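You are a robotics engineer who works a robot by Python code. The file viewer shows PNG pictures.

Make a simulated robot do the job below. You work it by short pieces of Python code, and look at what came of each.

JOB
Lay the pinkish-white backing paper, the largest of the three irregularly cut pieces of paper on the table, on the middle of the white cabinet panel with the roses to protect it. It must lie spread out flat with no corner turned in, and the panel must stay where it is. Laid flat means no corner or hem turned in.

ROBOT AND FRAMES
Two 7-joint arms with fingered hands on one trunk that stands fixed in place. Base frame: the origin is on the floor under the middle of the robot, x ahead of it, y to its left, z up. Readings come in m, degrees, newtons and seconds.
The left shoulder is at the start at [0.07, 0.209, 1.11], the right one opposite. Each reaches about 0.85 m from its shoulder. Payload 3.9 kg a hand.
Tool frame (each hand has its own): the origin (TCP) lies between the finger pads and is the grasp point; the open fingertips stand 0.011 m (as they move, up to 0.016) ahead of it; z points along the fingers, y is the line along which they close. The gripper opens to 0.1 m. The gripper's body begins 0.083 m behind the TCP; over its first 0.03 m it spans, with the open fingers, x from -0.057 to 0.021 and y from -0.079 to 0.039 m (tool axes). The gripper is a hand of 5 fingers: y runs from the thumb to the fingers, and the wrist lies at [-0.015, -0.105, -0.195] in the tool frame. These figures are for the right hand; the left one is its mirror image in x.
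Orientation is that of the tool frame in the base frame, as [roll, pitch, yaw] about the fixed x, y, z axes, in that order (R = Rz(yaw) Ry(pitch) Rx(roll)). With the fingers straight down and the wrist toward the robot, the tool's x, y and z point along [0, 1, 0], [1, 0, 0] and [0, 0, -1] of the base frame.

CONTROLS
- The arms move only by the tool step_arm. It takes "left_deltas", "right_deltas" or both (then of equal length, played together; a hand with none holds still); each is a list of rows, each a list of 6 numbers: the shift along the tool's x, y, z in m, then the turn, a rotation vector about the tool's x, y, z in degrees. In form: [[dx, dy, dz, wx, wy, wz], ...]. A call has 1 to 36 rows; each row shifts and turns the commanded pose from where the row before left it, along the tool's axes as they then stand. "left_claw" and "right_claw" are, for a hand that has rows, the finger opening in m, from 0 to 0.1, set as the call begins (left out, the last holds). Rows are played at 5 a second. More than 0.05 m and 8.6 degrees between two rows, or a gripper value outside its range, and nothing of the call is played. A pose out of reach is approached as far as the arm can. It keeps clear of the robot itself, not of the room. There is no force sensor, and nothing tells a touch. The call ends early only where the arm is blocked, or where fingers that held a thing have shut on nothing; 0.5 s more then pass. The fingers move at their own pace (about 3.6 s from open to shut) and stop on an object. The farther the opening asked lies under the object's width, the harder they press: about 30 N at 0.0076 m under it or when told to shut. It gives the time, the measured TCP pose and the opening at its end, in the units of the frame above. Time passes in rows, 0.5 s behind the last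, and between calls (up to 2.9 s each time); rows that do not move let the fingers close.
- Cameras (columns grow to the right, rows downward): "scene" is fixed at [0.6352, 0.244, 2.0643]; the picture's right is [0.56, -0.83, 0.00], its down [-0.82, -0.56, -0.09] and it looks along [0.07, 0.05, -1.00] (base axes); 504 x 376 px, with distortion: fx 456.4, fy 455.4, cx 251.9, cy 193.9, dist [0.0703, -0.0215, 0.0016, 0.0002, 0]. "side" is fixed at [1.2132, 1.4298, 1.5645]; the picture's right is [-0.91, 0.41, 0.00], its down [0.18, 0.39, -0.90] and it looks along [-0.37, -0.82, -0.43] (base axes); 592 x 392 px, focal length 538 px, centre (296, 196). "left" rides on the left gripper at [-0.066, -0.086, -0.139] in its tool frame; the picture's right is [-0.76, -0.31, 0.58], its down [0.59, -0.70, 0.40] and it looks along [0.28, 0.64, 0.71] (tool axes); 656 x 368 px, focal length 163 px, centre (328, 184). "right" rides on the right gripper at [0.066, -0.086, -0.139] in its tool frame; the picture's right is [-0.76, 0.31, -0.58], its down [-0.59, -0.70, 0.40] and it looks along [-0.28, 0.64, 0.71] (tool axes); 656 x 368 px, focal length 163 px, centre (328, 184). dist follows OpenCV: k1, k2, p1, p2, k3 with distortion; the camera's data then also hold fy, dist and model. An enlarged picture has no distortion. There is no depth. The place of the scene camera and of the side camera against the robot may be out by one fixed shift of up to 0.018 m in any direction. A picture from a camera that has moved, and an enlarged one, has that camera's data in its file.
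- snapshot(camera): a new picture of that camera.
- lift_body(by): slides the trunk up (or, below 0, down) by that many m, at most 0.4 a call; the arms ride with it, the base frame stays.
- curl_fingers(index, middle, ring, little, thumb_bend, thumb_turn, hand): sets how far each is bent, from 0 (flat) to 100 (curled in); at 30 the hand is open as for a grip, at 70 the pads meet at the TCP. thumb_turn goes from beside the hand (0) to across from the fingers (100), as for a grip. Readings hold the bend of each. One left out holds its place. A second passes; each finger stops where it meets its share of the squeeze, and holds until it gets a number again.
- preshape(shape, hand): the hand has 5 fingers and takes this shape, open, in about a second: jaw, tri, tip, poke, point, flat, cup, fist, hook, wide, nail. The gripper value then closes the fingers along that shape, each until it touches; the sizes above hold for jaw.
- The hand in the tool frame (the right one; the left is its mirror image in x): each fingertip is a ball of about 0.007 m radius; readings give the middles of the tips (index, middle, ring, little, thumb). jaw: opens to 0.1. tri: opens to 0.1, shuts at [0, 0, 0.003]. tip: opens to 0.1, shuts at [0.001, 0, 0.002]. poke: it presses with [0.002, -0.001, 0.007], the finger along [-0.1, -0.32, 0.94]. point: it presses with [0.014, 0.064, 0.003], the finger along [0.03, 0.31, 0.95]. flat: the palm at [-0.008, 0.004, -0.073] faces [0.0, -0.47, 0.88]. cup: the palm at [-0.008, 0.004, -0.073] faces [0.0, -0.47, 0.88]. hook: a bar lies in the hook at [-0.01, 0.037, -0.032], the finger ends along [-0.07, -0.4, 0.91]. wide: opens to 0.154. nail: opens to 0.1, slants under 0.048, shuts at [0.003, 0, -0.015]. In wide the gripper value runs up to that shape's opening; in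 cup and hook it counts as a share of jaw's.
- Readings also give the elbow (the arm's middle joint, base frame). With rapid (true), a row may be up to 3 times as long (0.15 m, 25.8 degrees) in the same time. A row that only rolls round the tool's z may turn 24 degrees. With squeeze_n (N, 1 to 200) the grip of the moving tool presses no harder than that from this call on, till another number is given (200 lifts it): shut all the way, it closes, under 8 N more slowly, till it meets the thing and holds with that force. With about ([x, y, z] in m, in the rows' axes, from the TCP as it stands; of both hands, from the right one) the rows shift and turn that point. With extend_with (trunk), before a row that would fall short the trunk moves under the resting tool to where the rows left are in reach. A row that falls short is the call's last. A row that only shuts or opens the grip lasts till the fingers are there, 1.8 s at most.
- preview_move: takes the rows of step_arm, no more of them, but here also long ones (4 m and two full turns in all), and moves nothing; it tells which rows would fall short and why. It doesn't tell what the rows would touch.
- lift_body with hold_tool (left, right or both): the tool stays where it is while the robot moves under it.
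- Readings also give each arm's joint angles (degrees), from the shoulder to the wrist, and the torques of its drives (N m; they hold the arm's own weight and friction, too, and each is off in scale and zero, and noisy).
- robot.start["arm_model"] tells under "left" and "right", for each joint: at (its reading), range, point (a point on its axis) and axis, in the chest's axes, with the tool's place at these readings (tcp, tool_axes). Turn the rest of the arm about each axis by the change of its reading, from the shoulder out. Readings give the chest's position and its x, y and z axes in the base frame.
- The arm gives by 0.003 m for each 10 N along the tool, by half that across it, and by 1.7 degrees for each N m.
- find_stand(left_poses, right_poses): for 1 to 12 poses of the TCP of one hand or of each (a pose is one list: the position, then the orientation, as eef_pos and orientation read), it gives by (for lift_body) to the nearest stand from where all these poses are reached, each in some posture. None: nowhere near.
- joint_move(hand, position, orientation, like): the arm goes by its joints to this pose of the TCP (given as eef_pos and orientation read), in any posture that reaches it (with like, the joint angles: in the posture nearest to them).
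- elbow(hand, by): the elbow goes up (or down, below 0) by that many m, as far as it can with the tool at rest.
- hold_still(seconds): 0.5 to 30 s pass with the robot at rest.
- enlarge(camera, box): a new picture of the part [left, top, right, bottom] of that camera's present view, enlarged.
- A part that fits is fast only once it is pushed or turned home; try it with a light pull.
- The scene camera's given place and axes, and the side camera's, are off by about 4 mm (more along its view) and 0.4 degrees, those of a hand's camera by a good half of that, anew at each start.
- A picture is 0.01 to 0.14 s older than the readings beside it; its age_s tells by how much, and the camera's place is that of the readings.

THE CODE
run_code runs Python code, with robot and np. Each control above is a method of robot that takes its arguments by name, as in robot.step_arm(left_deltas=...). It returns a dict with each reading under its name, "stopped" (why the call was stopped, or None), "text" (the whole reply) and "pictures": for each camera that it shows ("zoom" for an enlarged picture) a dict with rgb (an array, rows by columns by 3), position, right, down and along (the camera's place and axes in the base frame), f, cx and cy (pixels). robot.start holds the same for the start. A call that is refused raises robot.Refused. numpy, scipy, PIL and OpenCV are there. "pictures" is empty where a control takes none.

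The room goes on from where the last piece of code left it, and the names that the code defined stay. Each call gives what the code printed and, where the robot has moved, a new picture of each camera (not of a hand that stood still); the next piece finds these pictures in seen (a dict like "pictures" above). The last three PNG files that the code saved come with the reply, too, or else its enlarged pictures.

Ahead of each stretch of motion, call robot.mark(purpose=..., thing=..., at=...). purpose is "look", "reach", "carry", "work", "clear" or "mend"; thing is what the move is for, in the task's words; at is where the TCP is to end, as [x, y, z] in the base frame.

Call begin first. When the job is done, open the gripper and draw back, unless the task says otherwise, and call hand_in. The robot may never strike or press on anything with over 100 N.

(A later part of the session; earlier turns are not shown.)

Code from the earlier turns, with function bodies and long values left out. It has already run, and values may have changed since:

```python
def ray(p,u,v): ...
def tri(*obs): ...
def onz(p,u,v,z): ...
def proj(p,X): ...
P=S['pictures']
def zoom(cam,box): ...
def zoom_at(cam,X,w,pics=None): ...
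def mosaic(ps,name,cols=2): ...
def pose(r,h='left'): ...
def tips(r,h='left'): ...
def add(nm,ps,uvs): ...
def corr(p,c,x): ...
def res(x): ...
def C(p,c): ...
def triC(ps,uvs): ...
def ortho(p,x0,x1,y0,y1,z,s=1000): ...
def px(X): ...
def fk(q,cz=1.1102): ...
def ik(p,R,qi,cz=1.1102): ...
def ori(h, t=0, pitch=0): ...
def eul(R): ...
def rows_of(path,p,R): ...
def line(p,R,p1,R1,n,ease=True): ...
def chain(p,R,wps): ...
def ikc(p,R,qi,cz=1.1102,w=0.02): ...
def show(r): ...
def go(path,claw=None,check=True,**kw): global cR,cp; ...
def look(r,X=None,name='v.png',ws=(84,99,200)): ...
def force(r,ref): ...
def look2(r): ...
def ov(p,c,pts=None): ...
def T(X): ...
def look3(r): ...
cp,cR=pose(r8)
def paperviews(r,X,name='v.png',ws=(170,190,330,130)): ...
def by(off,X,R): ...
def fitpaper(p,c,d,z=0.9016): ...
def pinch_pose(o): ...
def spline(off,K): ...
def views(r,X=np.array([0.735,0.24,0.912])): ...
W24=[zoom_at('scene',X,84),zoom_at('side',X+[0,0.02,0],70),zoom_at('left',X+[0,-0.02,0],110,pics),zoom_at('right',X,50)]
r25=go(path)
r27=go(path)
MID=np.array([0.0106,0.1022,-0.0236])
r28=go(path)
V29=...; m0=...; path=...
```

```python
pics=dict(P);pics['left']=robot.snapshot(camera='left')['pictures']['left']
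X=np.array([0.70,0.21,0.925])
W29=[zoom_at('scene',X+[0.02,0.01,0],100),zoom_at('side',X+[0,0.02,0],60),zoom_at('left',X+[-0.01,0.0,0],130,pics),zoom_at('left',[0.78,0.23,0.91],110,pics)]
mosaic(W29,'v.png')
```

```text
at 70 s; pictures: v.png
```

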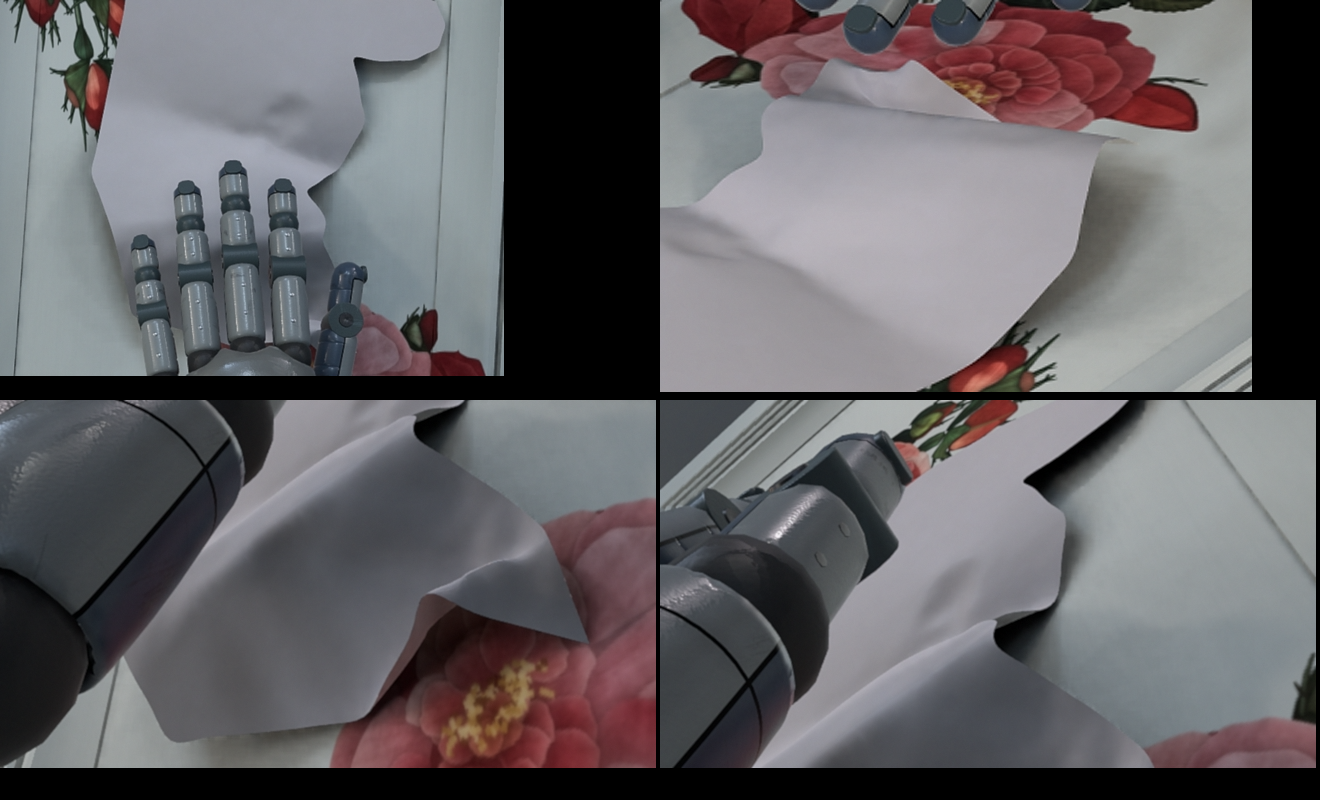

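```python
for nm,uv in [('edgepeak',[None,(253,61),(433,192),None]),('rpeak',[None,(171,60),(545,130),None]),('k4',[None,(475,141),(175,342),None]),('ridgeR',[(326,222),(110,103),(416,17),None]),('i3',[(91,173),(415,256),None,None])]:
    print(nm,triC(W29,uv))
print('tip',onz(C(W29[2],'left'),588,243,0.907),'i1',onz(C(W29[2],'left'),366,317,0.907))
print('valley',[onz(C(W29[0],'scene'),*uv,0.908) for uv in [(115,95),(190,125),(270,145),(335,170)]])
print('nose',triC(V29,[(371,104),(68,198),None,None]),'far5',triC(V29,[(234,46),(176,290),None,None]))
fitpaper(V29[0],'scene',{10:(371,104),5:(234,46),14:(324,138)},0.91)
```

```text
edgepeak (array([0.6846, 0.1693, 0.9247]), [0.0010139029452214386, 0.0010139029452215984])
rpeak (array([0.7016, 0.1484, 0.9195]), [0.001050483174871232, 0.0010504831748712697])
k4 (array([0.6469, 0.2421, 0.924 ]), [0.0004937110131947487, 0.0004937110131947285])
ridgeR (array([0.7368, 0.1903, 0.9307]), [0.00016219389911314652, 0.0008803613198938896, 0.0007347049223408713])
i3 (array([0.6923, 0.2993, 0.9241]), [0.00016560854003698237, 0.00016560854003715275])
tip [0.6821 0.14   0.907 ] i1 [0.6637 0.1953 0.907 ]
valley [array([0.7324, 0.312 , 0.908 ]), array([0.741 , 0.2724, 0.908 ]), array([0.7552, 0.2336, 0.908 ]), array([0.763 , 0.1996, 0.908 ])]
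nose (array([0.8625, 0.2063, 0.9089]), [5.5804576651240155e-05, 5.580457665134871e-05]) far5 (array([0.8398, 0.3311, 0.9067]), [0.0013190042996283264, 0.0013190042996280905])
rot 12.063006593128216 centre [0.7516 0.2475] resid [0.0009 0.0001 0.0009]
at 70 s; pictures: none, as the robot has not moved
```

```python
robot.mark(purpose='mend',thing='pinkish-white backing paper',at=[0.772,0.252,0.905])
Z0=np.zeros(3)
path=spline(Z0,[[0,*cp,37,0,15],[3,0.690,0.195,0.950,39,0,10],[8,0.768,0.250,0.958,42,0,0]])
r30=go(path)
if r30:
    r31=robot.preshape(shape='nail',hand='left');show(r31)
    r32=go(line(cp,cR,[0.772,0.252,0.925],ori(42,0,0),15),claw=0.025)
    if r32:
        tp=tips(r32);V32=[zoom_at('side',(tp[0]+tp[4])/2,60),zoom('left',[270,160,450,280]),zoom_at('side',[0.735,0.24,0.912],130),zoom_at('scene',[0.735,0.24,0.912],170)];mosaic(V32,'v.png')
```

```text
t 72.0 stopped None pos [0.7647, 0.2497, 0.96] ori [-179.9, 0.0, 131.9] open 0.0 bend [0.0, 0.0, 0.0, 0.0, 70.0, 0.0]
 tips tool [[-0.011, 0.0933, -0.0276], [0.0107, 0.1017, -0.0218], [0.0332, 0.0946, -0.028], [0.0559, 0.0732, -0.0378], [-0.0402, 0.0549, -0.044]]
 index,thumb base [0.8415 0.3039 0.9874] [0.8325 0.2565 1.0039]
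 q [112.8, 8.3, 27.5, 38.9, -43.8, -68.9, 84.0] tau [25.97, 0.55, 0.92, -4.96, -0.91, 0.14, -0.03] chest [-0.0002, -0.0003, 1.1093]
 cmd [0.768 0.25  0.958] [-180.    0.  132.]
t 72.9 stopped None pos [0.7661, 0.25, 0.9588] ori [179.9, 0.0, 132.0] open 0.0999 bend [30.0, 86.0, 91.0, 91.0, 16.0, 83.0]
 tips tool [[-0.0009, 0.0556, -0.0007], [0.0098, -0.007, -0.0244], [0.0247, -0.0144, -0.0354], [0.0348, -0.0132, -0.0413], [-0.0089, -0.0503, 0.006]]
 index,thumb base [0.808  0.2865 0.9596] [0.7347 0.2097 0.9527]
 q [112.9, 8.3, 27.4, 39.0, -43.9, -68.8, 84.1] tau [25.78, -0.46, 1.31, -5.24, -0.7, -0.08, -0.11] chest [-0.0005, 0.0004, 1.1084]
t 77.7 stopped None pos [0.7697, 0.2523, 0.9255] ori [179.9, 0.0, 132.0] open 0.0248 bend [71.0, 91.0, 94.0, 95.0, 48.0, 100.0]
 tips tool [[-0.0033, 0.0202, -0.0136], [0.0094, -0.0124, -0.0319], [0.0232, -0.0169, -0.0412], [0.0333, -0.0159, -0.048], [-0.002, -0.0206, -0.014]]
 index,thumb base [0.7869 0.2633 0.9391] [0.7557 0.237  0.9395]
 q [109.0, 7.5, 26.1, 37.1, -44.6, -65.7, 83.9] tau [26.08, -0.1, 0.9, -4.82, -0.75, 0.13, -0.03] chest [-0.0005, 0.0004, 1.1084]
 cmd [0.772 0.252 0.925] [-180.    0.  132.]
at 78 s; pictures: scene, left, side, v.png
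```

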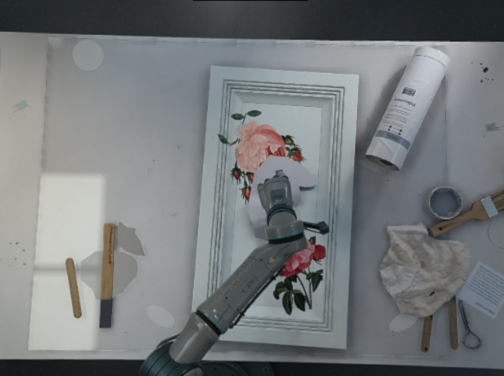

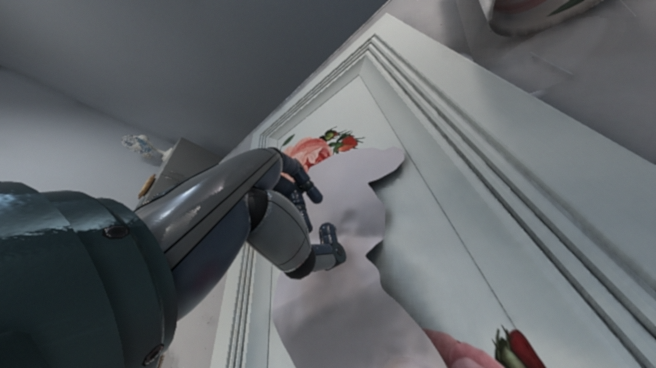

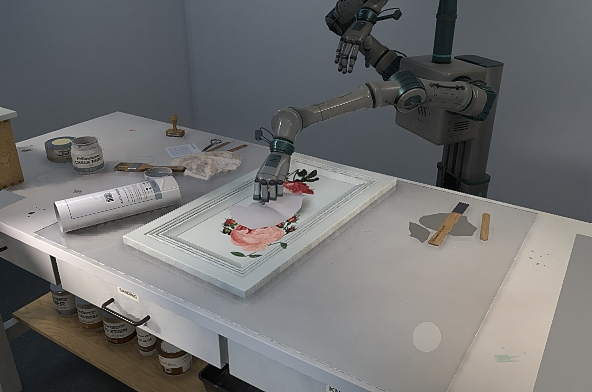

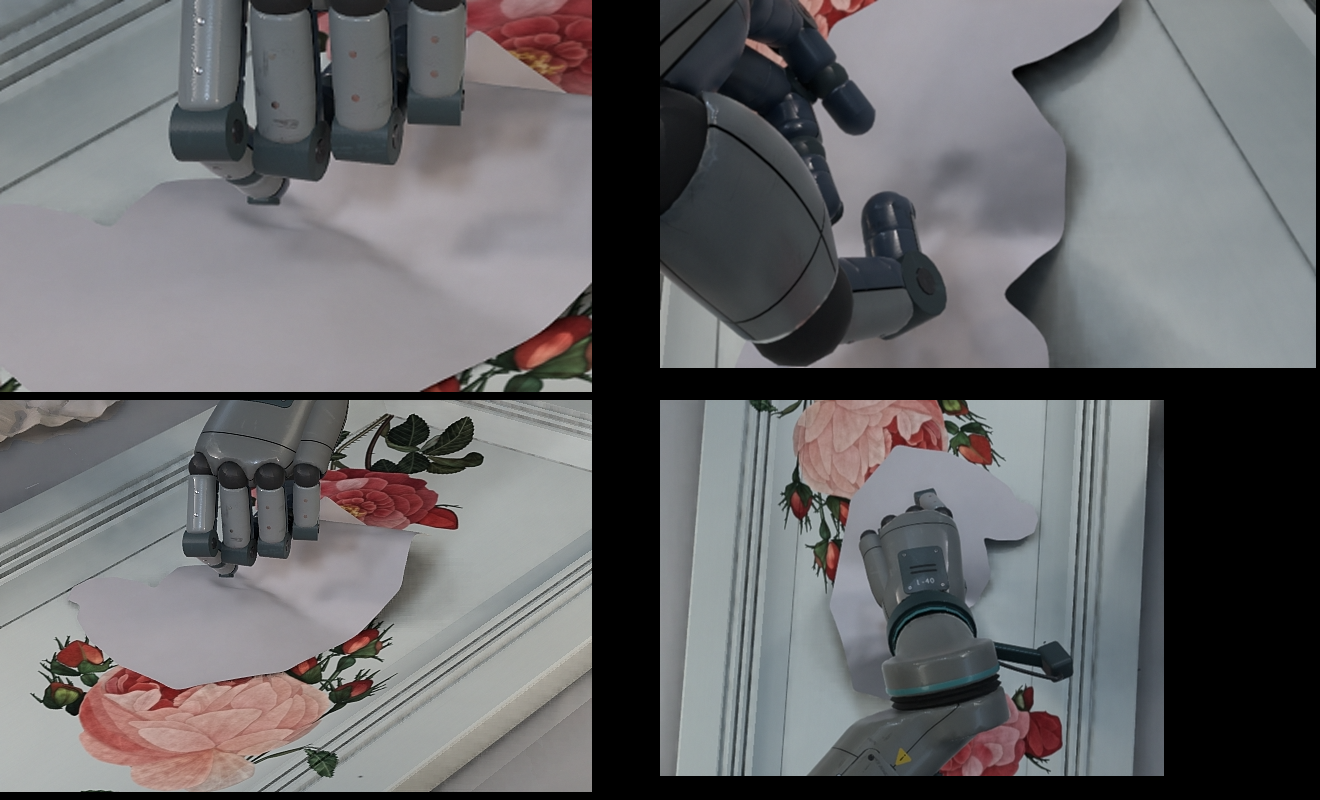

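```python
TH=np.array([-0.002,-0.0206,-0.014]);m0=cp+cR@TH;print(m0)
zs=0.9112
path=spline(TH,[[0,*m0,42,0,0],[4,0.757,0.236,0.917,43,0,-1.5],[6,0.756,0.235,zs,43,0,-1.5],[8,0.750,0.230,zs,43,0,-1.5],[14,0.716,0.200,zs,44,0,-1.5],[15,0.714,0.198,zs,44,0,-1.5]])
robot.mark(purpose='mend',thing='pinkish-white backing paper',at=[0.69,0.15,0.897])
r33=go(path)
if r33: force(r33,r32);V33=views(r33)
```

```text
[0.758  0.2367 0.939 ]
t 81.1 stopped None pos [0.7259, 0.2142, 0.9017] ori [-178.6, 0.1, 133.7] open 0.0244 bend [71.0, 91.0, 94.0, 95.0, 48.0, 100.0]
 tips tool [[-0.0015, 0.0198, -0.014], [0.0094, -0.0124, -0.0319], [0.0232, -0.0169, -0.0412], [0.0333, -0.0159, -0.048], [-0.002, -0.0206, -0.014]]
 index,thumb base [0.7415 0.227  0.9152] [0.7126 0.1988 0.9162]
 q [118.0, 7.4, 22.6, 58.5, -49.2, -60.9, 98.4] tau [18.19, -1.53, 1.75, -2.75, 0.31, 0.05, -0.12] chest [-0.0006, 0.0003, 1.1088]
 cmd [0.7272 0.2135 0.8967] [-178.5    0.   134. ]
 dtau [-7.89 -1.43  0.85  2.07  1.06 -0.08 -0.09] Jz [ 0.656  -0.0026  0.0795 -0.3581 -0.0712  0.0034  0.009 ] Fz 10.389192386212617
at 81 s; pictures: scene, left, side, v.png
```

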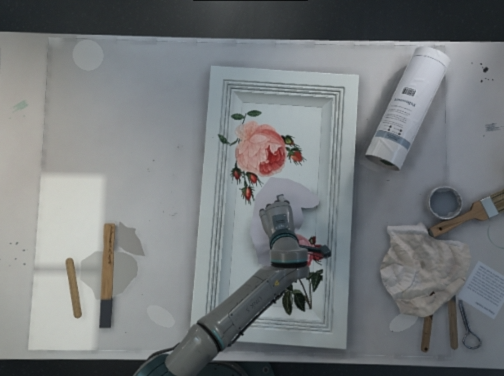

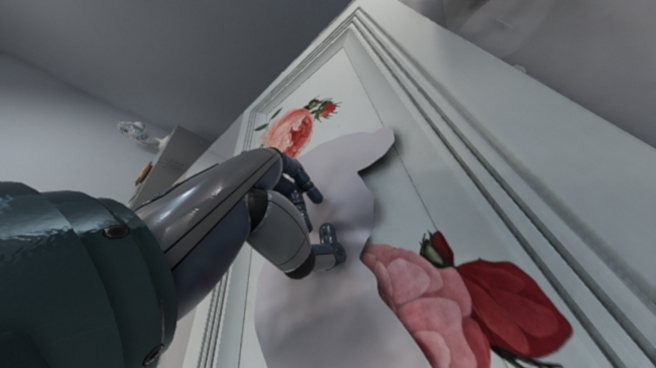

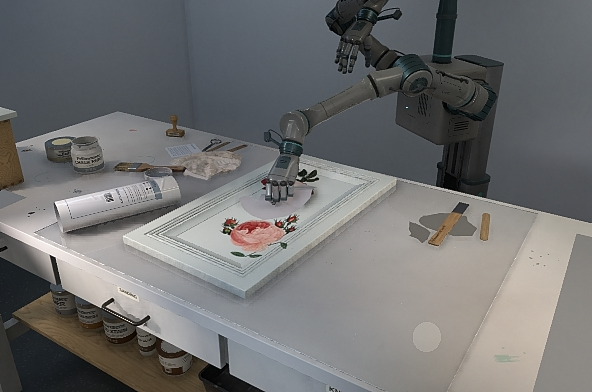

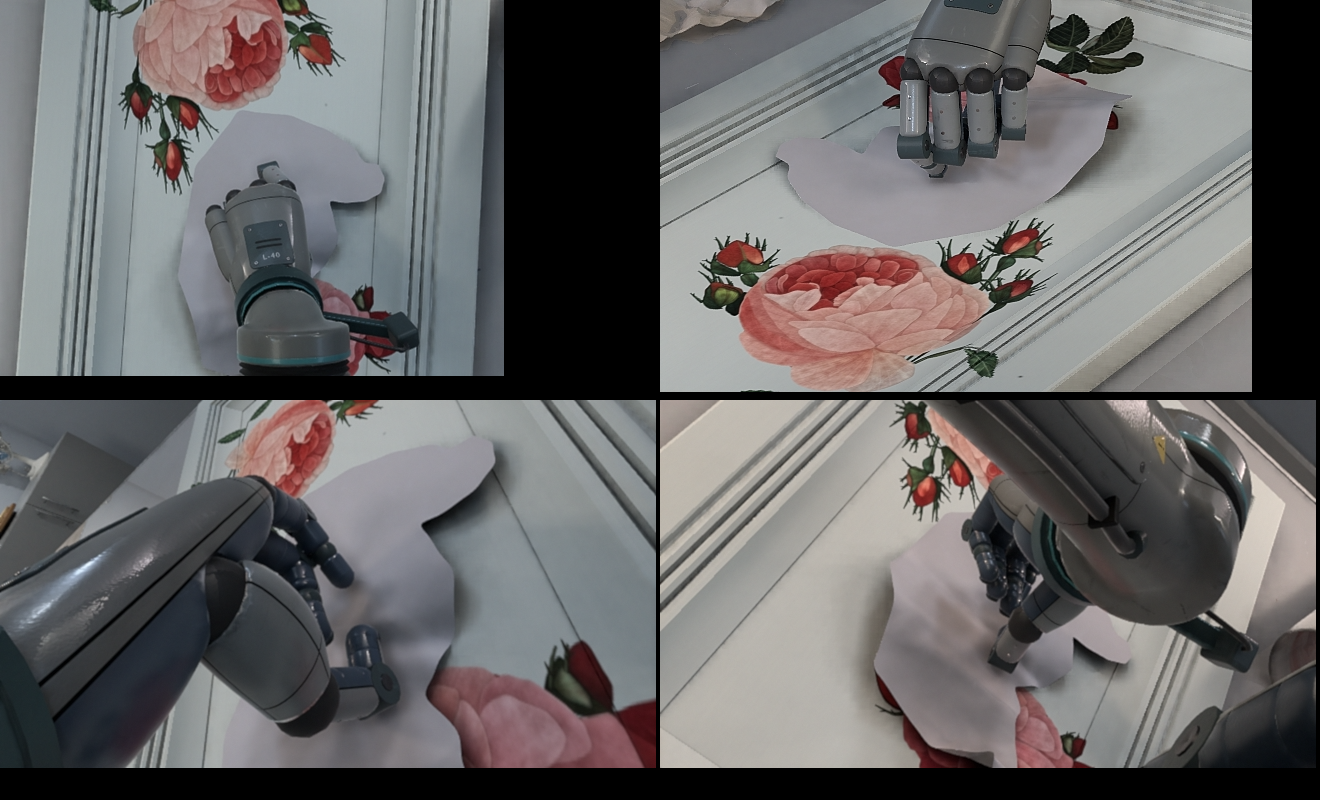

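```python
O3,c3=fitpaper(V33[0],'scene',{10:(376,165),5:(238,111),14:(331,202)},0.91);print(O3[[0,1,2,3,16,17,18,19,20],:2])
m0=cp+cR@TH
path=spline(TH,[[0,*m0,44,0,-1.5],[2,m0[0],m0[1],0.922,44,0,-1.5],[5,m0[0]-0.003,m0[1]-0.006,0.952,44,0,-1.5]])
robot.mark(purpose='mend',thing='pinkish-white backing paper',at=path[-1][0].tolist())
r34=go(path)
if r34: V34=paperviews(r34,np.array([0.69,0.20,0.912]),ws=(150,110,400,110))
```

```text
rot 13.767827610697221 centre [0.7091 0.211 ] resid [0.0014 0.0004 0.0011]
[[0.6425 0.0805]
 [0.6097 0.1408]
 [0.5932 0.1977]
 [0.6432 0.2593]
 [0.7241 0.1614]
 [0.6963 0.1674]
 [0.6897 0.1514]
 [0.6786 0.1462]
 [0.6637 0.116 ]]
t 82.6 stopped None pos [0.7205, 0.2058, 0.9384] ori [-178.2, 0.1, 133.6] open 0.0243 bend [71.0, 91.0, 94.0, 95.0, 48.0, 100.0]
 tips tool [[-0.0029, 0.019, -0.0138], [0.0094, -0.0124, -0.0319], [0.0232, -0.0169, -0.0412], [0.0333, -0.0159, -0.048], [-0.002, -0.0206, -0.014]]
 index,thumb base [0.7366 0.2171 0.9516] [0.7073 0.1905 0.953 ]
 q [122.2, 7.2, 23.4, 59.6, -45.6, -64.8, 97.2] tau [23.32, 1.11, 1.62, -5.19, -0.69, -0.19, -0.1] chest [0.0003, 0.0018, 1.1093]
 cmd [0.7242 0.2075 0.9375] [-178.5    0.   134. ]
at 83 s; pictures: scene, left, side, v.png
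```

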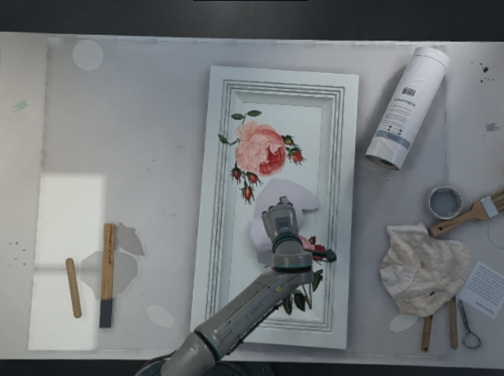

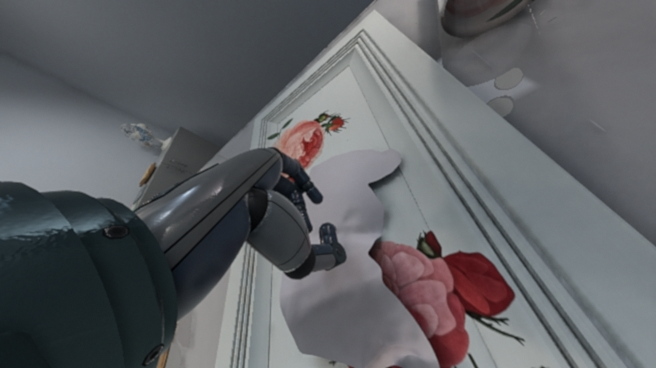

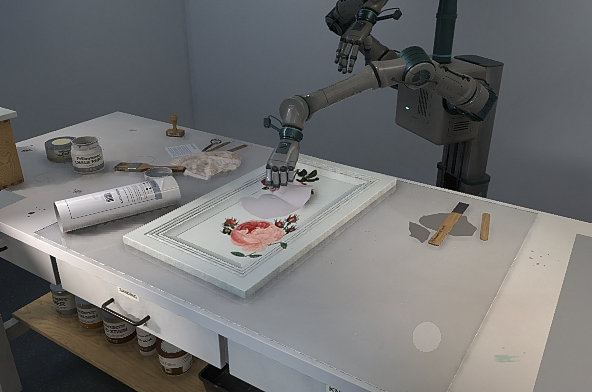

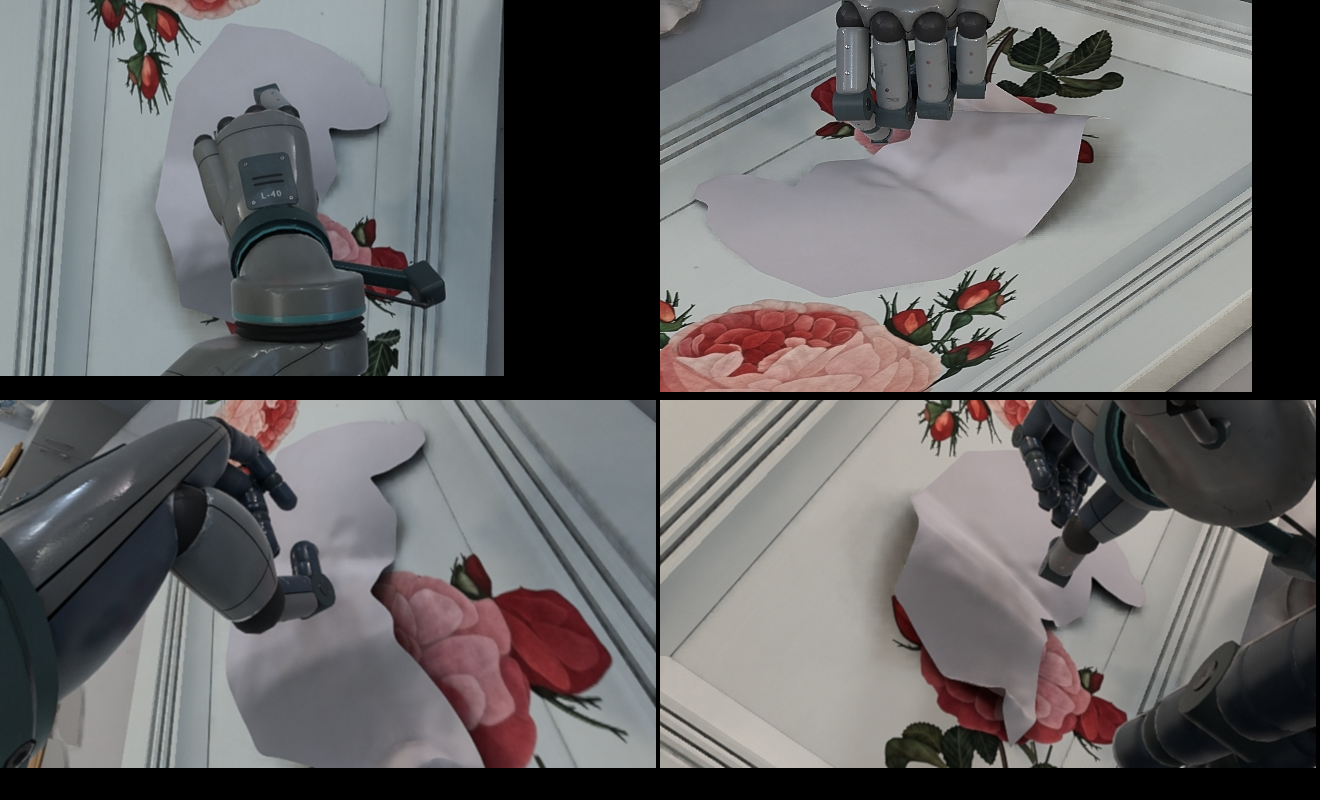

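```python
for nm,uv in [('k4',[(182,307),(447,118),(259,351),(234,192)]),('i3',[(155,207),(418,177),(227,278),(251,97)]),('hump',[None,(333,83),None,(345,288)]),('ridgeR',[None,None,(394,220),(387,232)]),('k3',[None,None,(371,191),(381,219)]),('notch',[(329,127),(138,185),(370,78),(431,177)])]:
    print(nm,triC(V34,uv))
print('pressed k4',triC(V33,[None,(473,95),None,(214,267)]))
print('tip',onz(C(V34[3],'right'),350,346,0.907),'i1',onz(C(V34[3],'right'),285,277,0.907))
a=zoom_at('right',[0.65,0.15,0.915],50);b=zoom_at('side',[0.64,0.19,0.915],50)
mosaic([a,b],'v.png')
```

```text
k4 (array([0.6001, 0.2039, 0.9274]), [0.0013173499289237875, 0.0016350006059338278, 0.00013477856900395523, 0.0015077481567126216])
i3 (array([0.6377, 0.2531, 0.9298]), [0.012786332489317343, 0.008053219627804451, 0.022560736038724268, 0.007662303255474245])
hump (array([0.6359, 0.1322, 0.9247]), [0.0005687544607501599, 0.0005687544607501971])
ridgeR (array([0.6894, 0.1517, 0.9257]), [0.003997108211084835, 0.003997108211084873])
k3 (array([0.6986, 0.1663, 0.919 ]), [0.0011531219748653482, 0.0011531219748652942])
notch (array([0.7697, 0.1865, 0.9137]), [0.0012089711651583654, 0.0011479285341979447, 0.0010264676459860692, 0.000925657563851204])
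pressed k4 (array([0.5979, 0.2009, 0.9229]), [0.00010421548716648881, 0.00010421548716668959])
tip [0.6322 0.1028 0.907 ] i1 [0.6167 0.1557 0.907 ]
at 83 s; pictures: v.png
```

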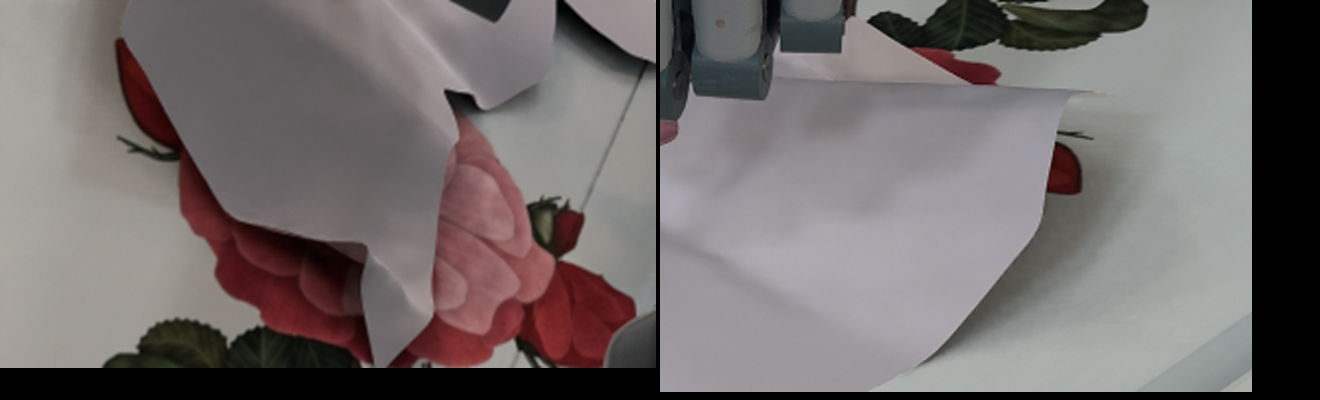

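```python
robot.mark(purpose='mend',thing='pinkish-white backing paper',at=[0.712,0.180,0.91])
r35=go(line(cp,cR,[0.712,0.181,0.945],ori(28,0,-1.5),6),claw=0.045)
```

```text
t 84.3 stopped None pos [0.7088, 0.1817, 0.9468] ori [-178.4, 0.1, 117.7] open 0.0447 bend [61.0, 91.0, 94.0, 95.0, 42.0, 100.0]
 tips tool [[-0.0015, 0.0293, -0.0139], [0.0094, -0.0124, -0.0319], [0.0232, -0.0169, -0.0412], [0.0333, -0.0159, -0.048], [-0.0011, -0.0295, -0.0136]]
 index,thumb base [0.7358 0.1942 0.9599] [0.6835 0.1672 0.9612]
 q [126.6, 11.9, 27.5, 69.4, -53.9, -55.8, 86.1] tau [23.45, 0.3, 2.73, -4.55, -0.75, 0.06, -0.1] chest [0.0002, 0.002, 1.1097]
 cmd [0.712 0.181 0.945] [-178.5    0.   118. ]
at 84 s; pictures: scene, left, side
```

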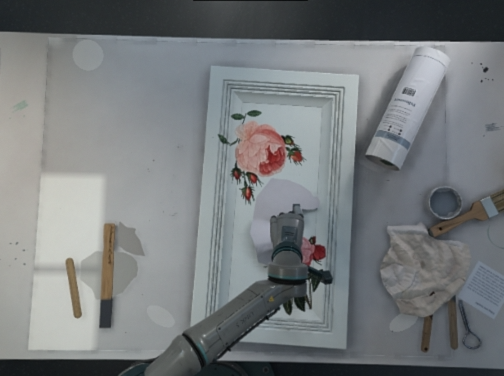

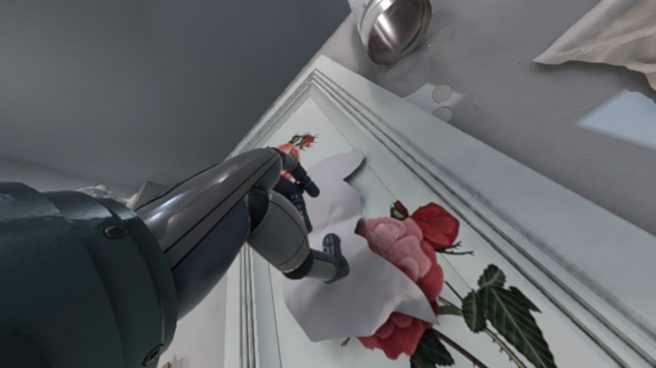

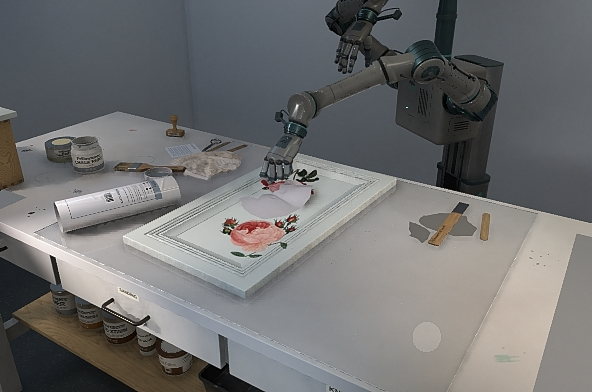

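```python
path=spline(Z0,[[0,*cp,28,0,-1.5],[3,0.712,0.180,0.920,28,0,-1.5],[7,0.709,0.178,0.901,28,0,-1.5],[9,0.7085,0.1775,0.8975,28,0,-1.5],[11,0.7085,0.1775,0.8975,28,0,-1.5]])
r36=go(path)
XP=np.array([0.68,0.19,0.912])
if r36: force(r36,r35);V36=paperviews(r36,XP,ws=(150,110,400,110))
```

```text
t 86.5 stopped None pos [0.7071, 0.1779, 0.9013] ori [-178.7, 0.2, 117.9] open 0.0453 bend [62.0, 91.0, 94.0, 95.0, 42.0, 100.0]
 tips tool [[-0.002, 0.0296, -0.014], [0.0094, -0.0124, -0.0319], [0.0232, -0.0169, -0.0412], [0.0333, -0.0159, -0.048], [-0.0011, -0.0295, -0.0136]]
 index,thumb base [0.7344 0.1902 0.9146] [0.6818 0.1633 0.9156]
 q [123.6, 9.6, 24.0, 70.9, -57.4, -49.6, 89.6] tau [20.89, -0.48, 1.95, -3.6, -0.31, -0.01, -0.09] chest [-0.0007, -0.0001, 1.1105]
 cmd [0.7085 0.1775 0.8975] [-178.5    0.   118. ]
 dtau [-2.56 -0.78 -0.78  0.95  0.44 -0.07  0.01] Jz [ 0.6366  0.0175  0.132  -0.3519 -0.0577  0.016   0.0089] Fz 3.8278845386418228
at 87 s; pictures: scene, left, side, v.png
```

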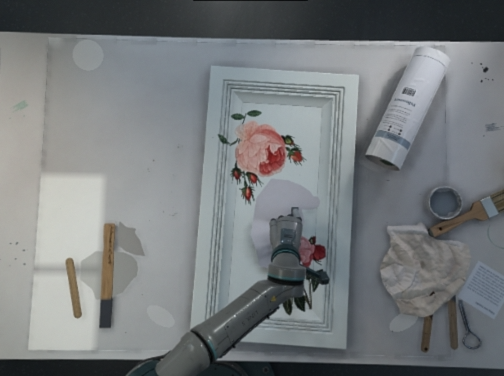

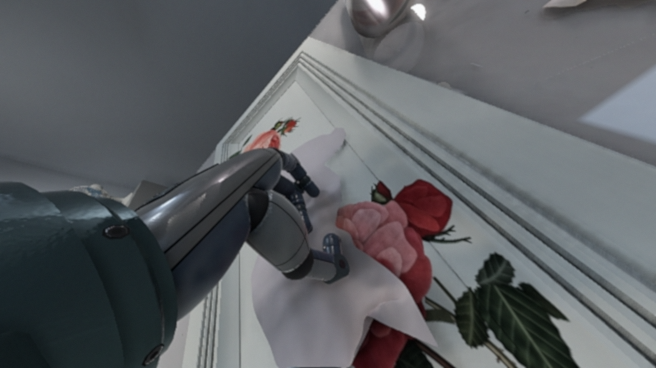

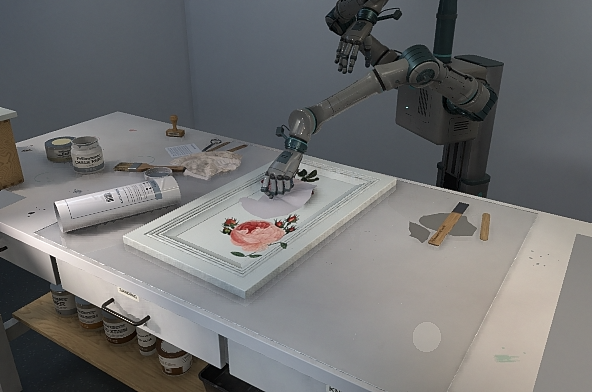

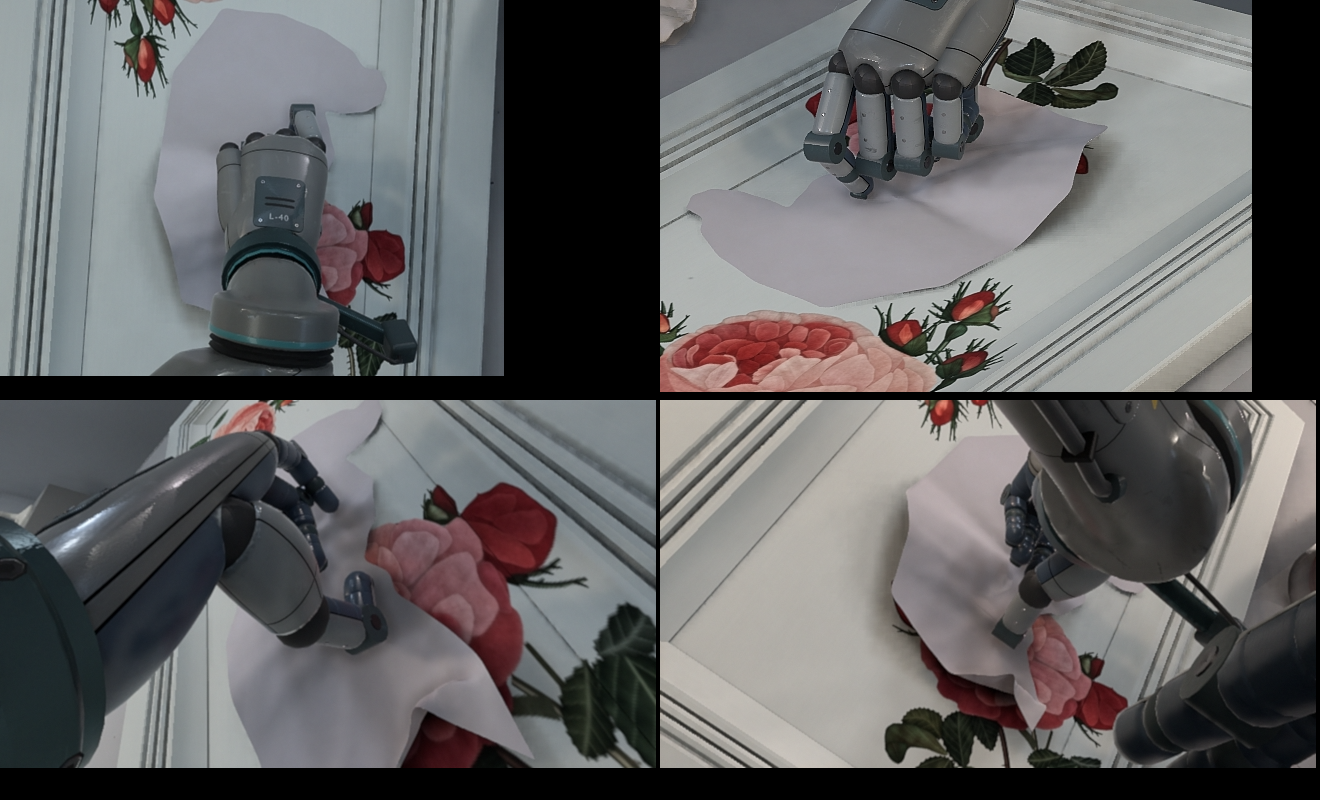

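```python
for nm,uv in [('hump',[None,None,(420,308),(355,278)]),('tip',[None,None,(533,359),(374,332)]),('k4',[(188,304),(447,126),None,(231,190)])]:
    print(nm,triC(V36,uv))
TH=np.array([-0.0011,-0.0295,-0.0136]);m0=cp+cR@TH
path=spline(TH,[[0,*m0,28,0,-1.5],[2,m0[0],m0[1],0.924,28,0,-1.5],[4,m0[0]-0.004,m0[1]-0.003,0.944,30,0,0],[9,0.652,0.131,0.950,45,0,6]])
robot.mark(purpose='mend',thing='pinkish-white backing paper',at=[0.665,0.145,0.90])
r37=go(path)
if r37: V37=paperviews(r37,XP,ws=(150,110,400,110))
```

```text
hump (array([0.638 , 0.1254, 0.9265]), [4.6192871523798226e-05, 4.6192871523850627e-05])
tip (array([0.6321, 0.0926, 0.9229]), [0.00014617340359483337, 0.00014617340359480489])
k4 (array([0.5941, 0.1947, 0.9247]), [0.0030854932758964384, 0.0008661274186820445, 0.0029166570358031153])
t 88.8 stopped None pos [0.6684, 0.1536, 0.9412] ori [174.0, 0.0, 134.8] open 0.0453 bend [61.0, 91.0, 94.0, 95.0, 42.0, 100.0]
 tips tool [[-0.001, 0.0295, -0.014], [0.0094, -0.0124, -0.0319], [0.0232, -0.0169, -0.0412], [0.0333, -0.0159, -0.048], [-0.0011, -0.0295, -0.0136]]
 index,thumb base [0.6889 0.1725 0.9582] [0.6473 0.1311 0.9516]
 q [134.1, -2.8, 18.7, 80.2, -51.7, -60.0, 117.5] tau [20.61, 3.86, 0.59, -5.05, -0.7, -0.53, -0.1] chest [-0.0003, -0.0003, 1.1101]
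 cmd [0.673  0.1535 0.9396] [174.   0. 135.]
at 89 s; pictures: scene, left, side, v.png
```

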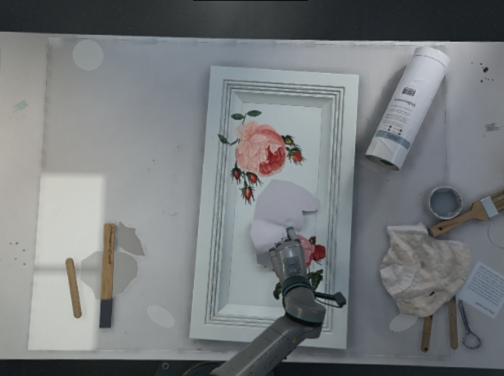

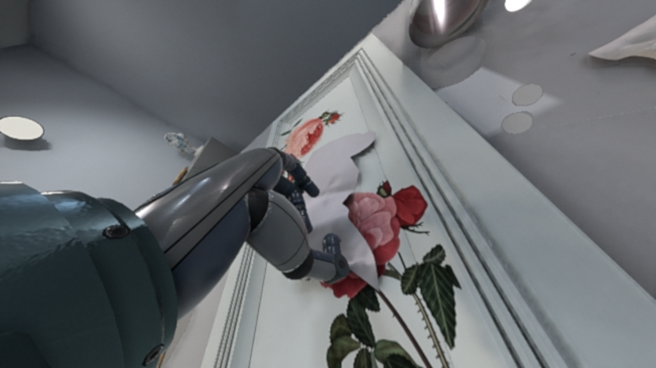

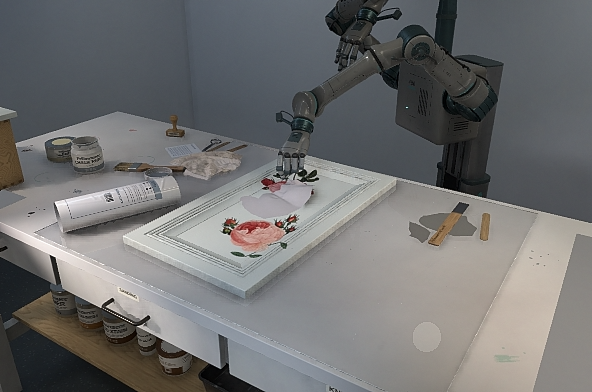

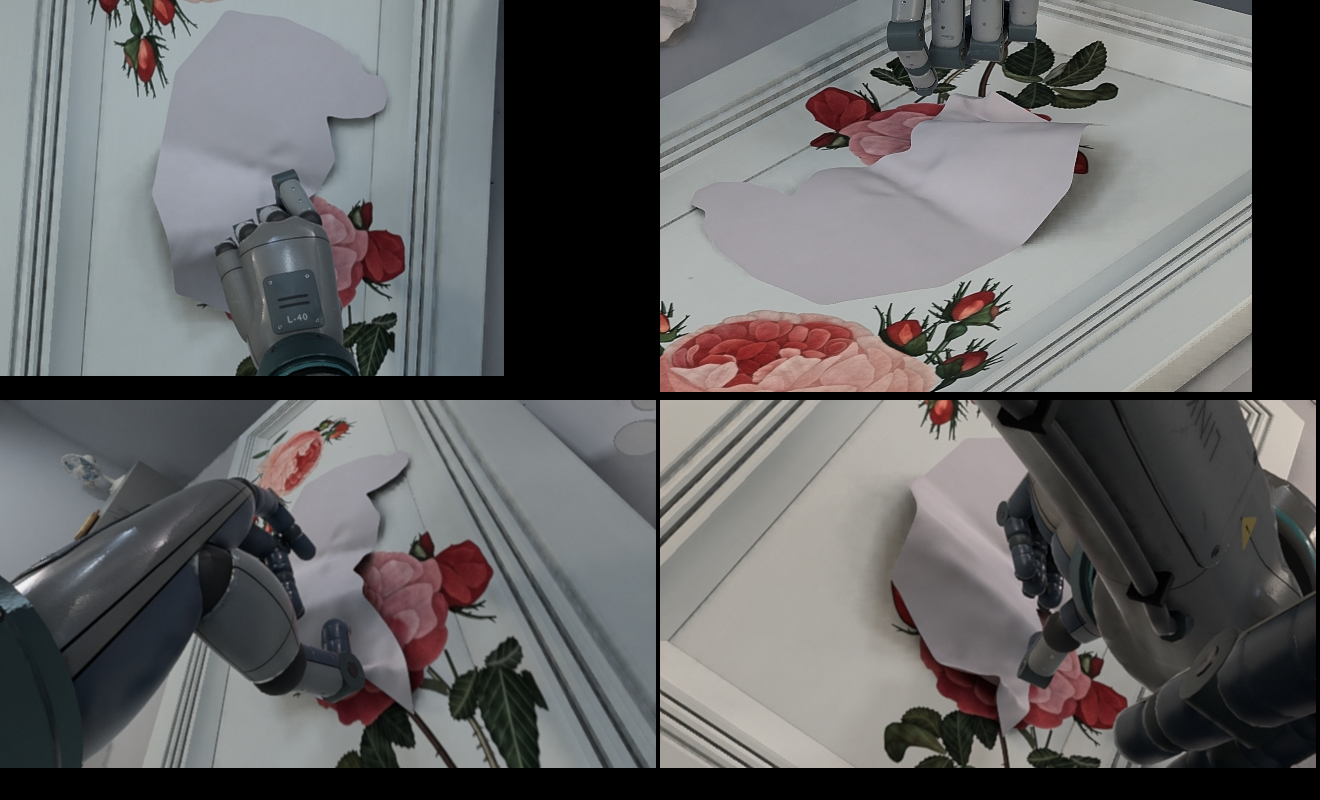

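```python
for nm,uv in [('hump',[None,(337,92),None,(340,278)]),('rpeak',[None,(293,92),(407,255),None]),('tip',[None,None,(412,313),(346,336)]),('k4',[(177,292),(443,126),None,(232,180)]),('k3',[None,(250,147),(355,170),None]),('ridgeR',[None,(253,127),(365,199),None])]:
    print(nm,triC(V37,uv))
m0=cp+cR@TH
path=spline(TH,[[0,*m0,45,0,6],[2,0.652,0.131,0.938,45,0,6],[7,0.649,0.127,0.917,45,0,3],[9,0.649,0.127,0.9115,45,0,-1],[11,0.649,0.127,0.9115,45,0,-1]])
r38=go(path)
if r38: force(r38,r37);V38=paperviews(r38,XP,ws=(150,110,400,110))
```

```text
hump (array([0.6295, 0.1296, 0.9238]), [0.0009616128568901136, 0.0009616128568903514])
rpeak (array([0.6493, 0.1074, 0.9171]), [0.003935014901262535, 0.0039350149012626736])
tip (array([0.6266, 0.1   , 0.9064]), [4.019063170247558e-05, 4.019063170240907e-05])
k4 (array([0.5981, 0.2023, 0.9269]), [0.0012179867352861311, 0.002167067508754568, 0.0011564149666987852])
k3 (array([0.6952, 0.1623, 0.9168]), [0.0015806973786372633, 0.0015806973786371627])
ridgeR (array([0.6801, 0.1427, 0.9176]), [0.003189727954404242, 0.0031897279544044416])
t 91.0 stopped None pos [0.667, 0.1486, 0.9003] ori [-178.9, 0.2, 135.0] open 0.045 bend [61.0, 91.0, 94.0, 95.0, 42.0, 100.0]
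 tips tool [[-0.0013, 0.0287, -0.0142], [0.0094, -0.0124, -0.0319], [0.0232, -0.0169, -0.0412], [0.0333, -0.0159, -0.048], [-0.0011, -0.0295, -0.0136]]
 index,thumb base [0.6884 0.1682 0.914 ] [0.6471 0.1272 0.9145]
 q [128.3, 0.5, 20.7, 76.7, -49.4, -59.3, 113.7] tau [19.63, 2.23, 0.78, -3.39, -0.42, -0.16, -0.07] chest [-0.0008, -0.0003, 1.1101]
 cmd [0.6689 0.1485 0.8974] [-179.   -0.  135.]
 dtau [-0.98 -1.63  0.19  1.66  0.28  0.37  0.03] Jz [ 0.597   0.0373  0.0523 -0.3419 -0.0737 -0.0203  0.009 ] Fz 2.54749874946784
at 91 s; pictures: scene, left, side, v.png
```

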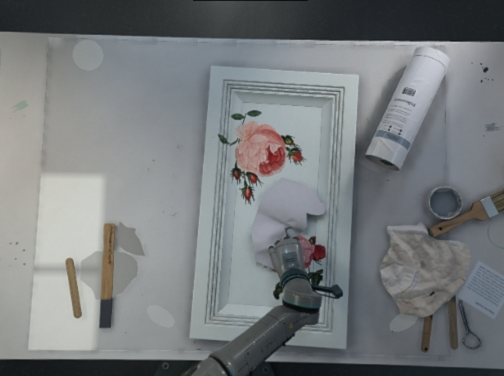

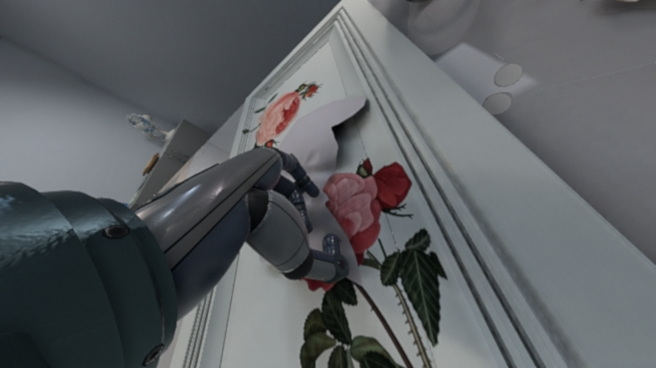

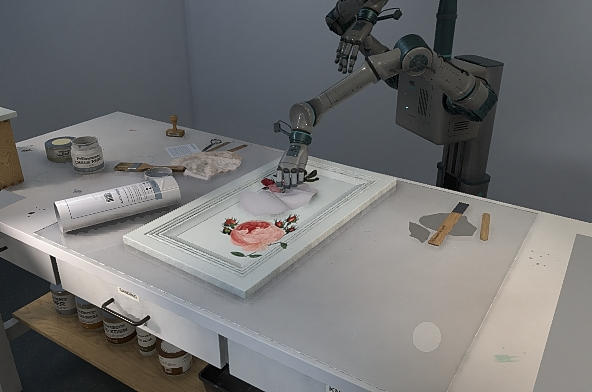

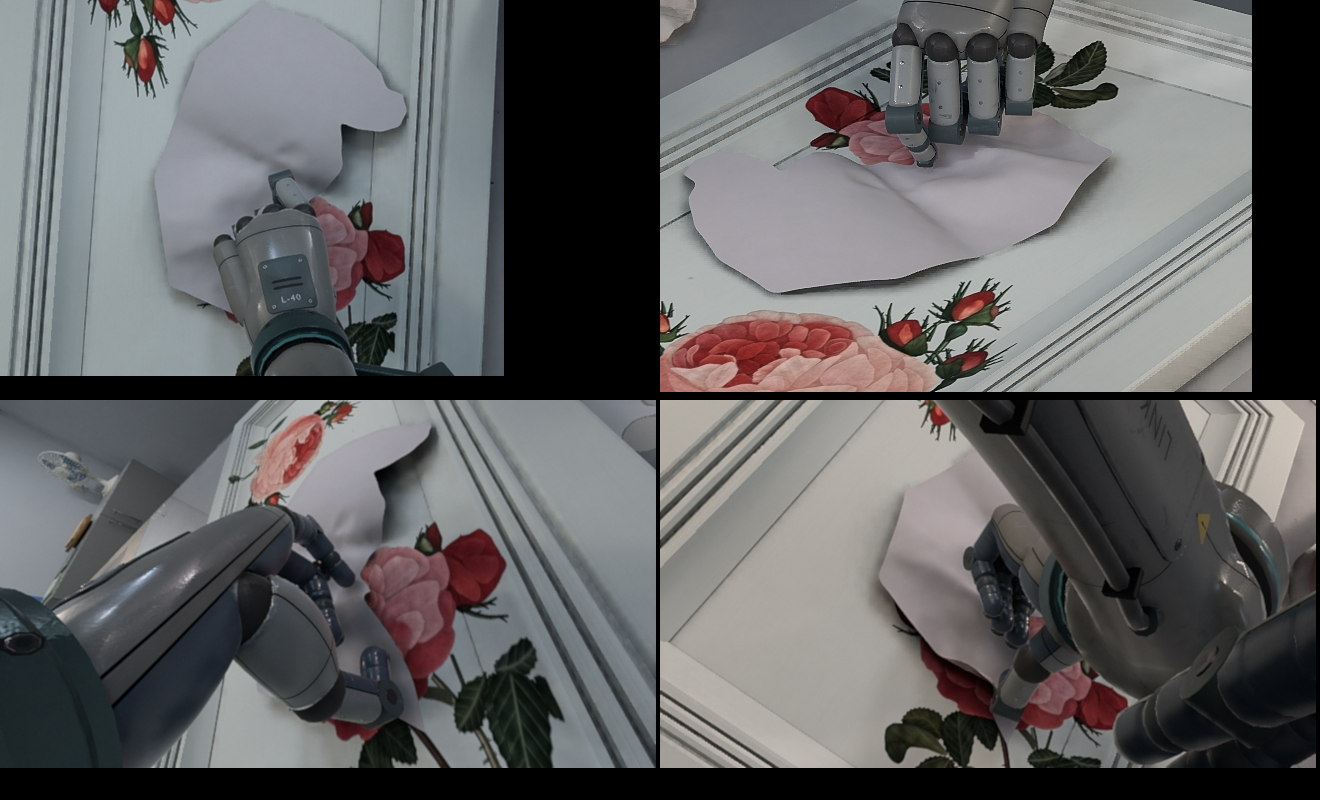

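```python
print([onz(C(V38[0],'scene'),*uv,0.908) for uv in [(185,118),(230,148),(275,165)]])
m0=cp+cR@TH
path=spline(TH,[[0,*m0,45,0,-1],[2,m0[0],m0[1],0.924,45,0,-1],[4,m0[0]+.001,m0[1]+0.005,0.946,45,0,-1],[8,0.655,0.19,0.955,42,0,-1],[11,0.658,0.222,0.952,40,0,-1]])
robot.mark(purpose='mend',thing='pinkish-white backing paper',at=[0.68,0.24,0.90])
r39=go(path)
if r39: V39=paperviews(r39,XP,ws=(150,110,400,110))
```

```text
[array([0.7072, 0.27  , 0.908 ]), array([0.7075, 0.2295, 0.908 ]), array([0.7158, 0.1945, 0.908 ])]
t 93.7 stopped None pos [0.6775, 0.2412, 0.9403] ori [-178.8, 0.1, 130.0] open 0.0449 bend [61.0, 91.0, 94.0, 95.0, 42.0, 100.0]
 tips tool [[-0.0013, 0.0287, -0.0142], [0.0094, -0.0124, -0.0319], [0.0232, -0.0169, -0.0412], [0.0333, -0.0159, -0.048], [-0.0011, -0.0295, -0.0136]]
 index,thumb base [0.7005 0.2589 0.9539] [0.6558 0.2216 0.9545]
 q [133.0, 14.0, 19.2, 79.0, -54.5, -55.6, 98.4] tau [21.45, -1.26, 2.06, -4.49, -0.78, -0.06, -0.03] chest [0.0005, 0.0001, 1.1099]
 cmd [0.6797 0.2416 0.9379] [-179.   -0.  130.]
at 94 s; pictures: scene, left, side, v.png
```

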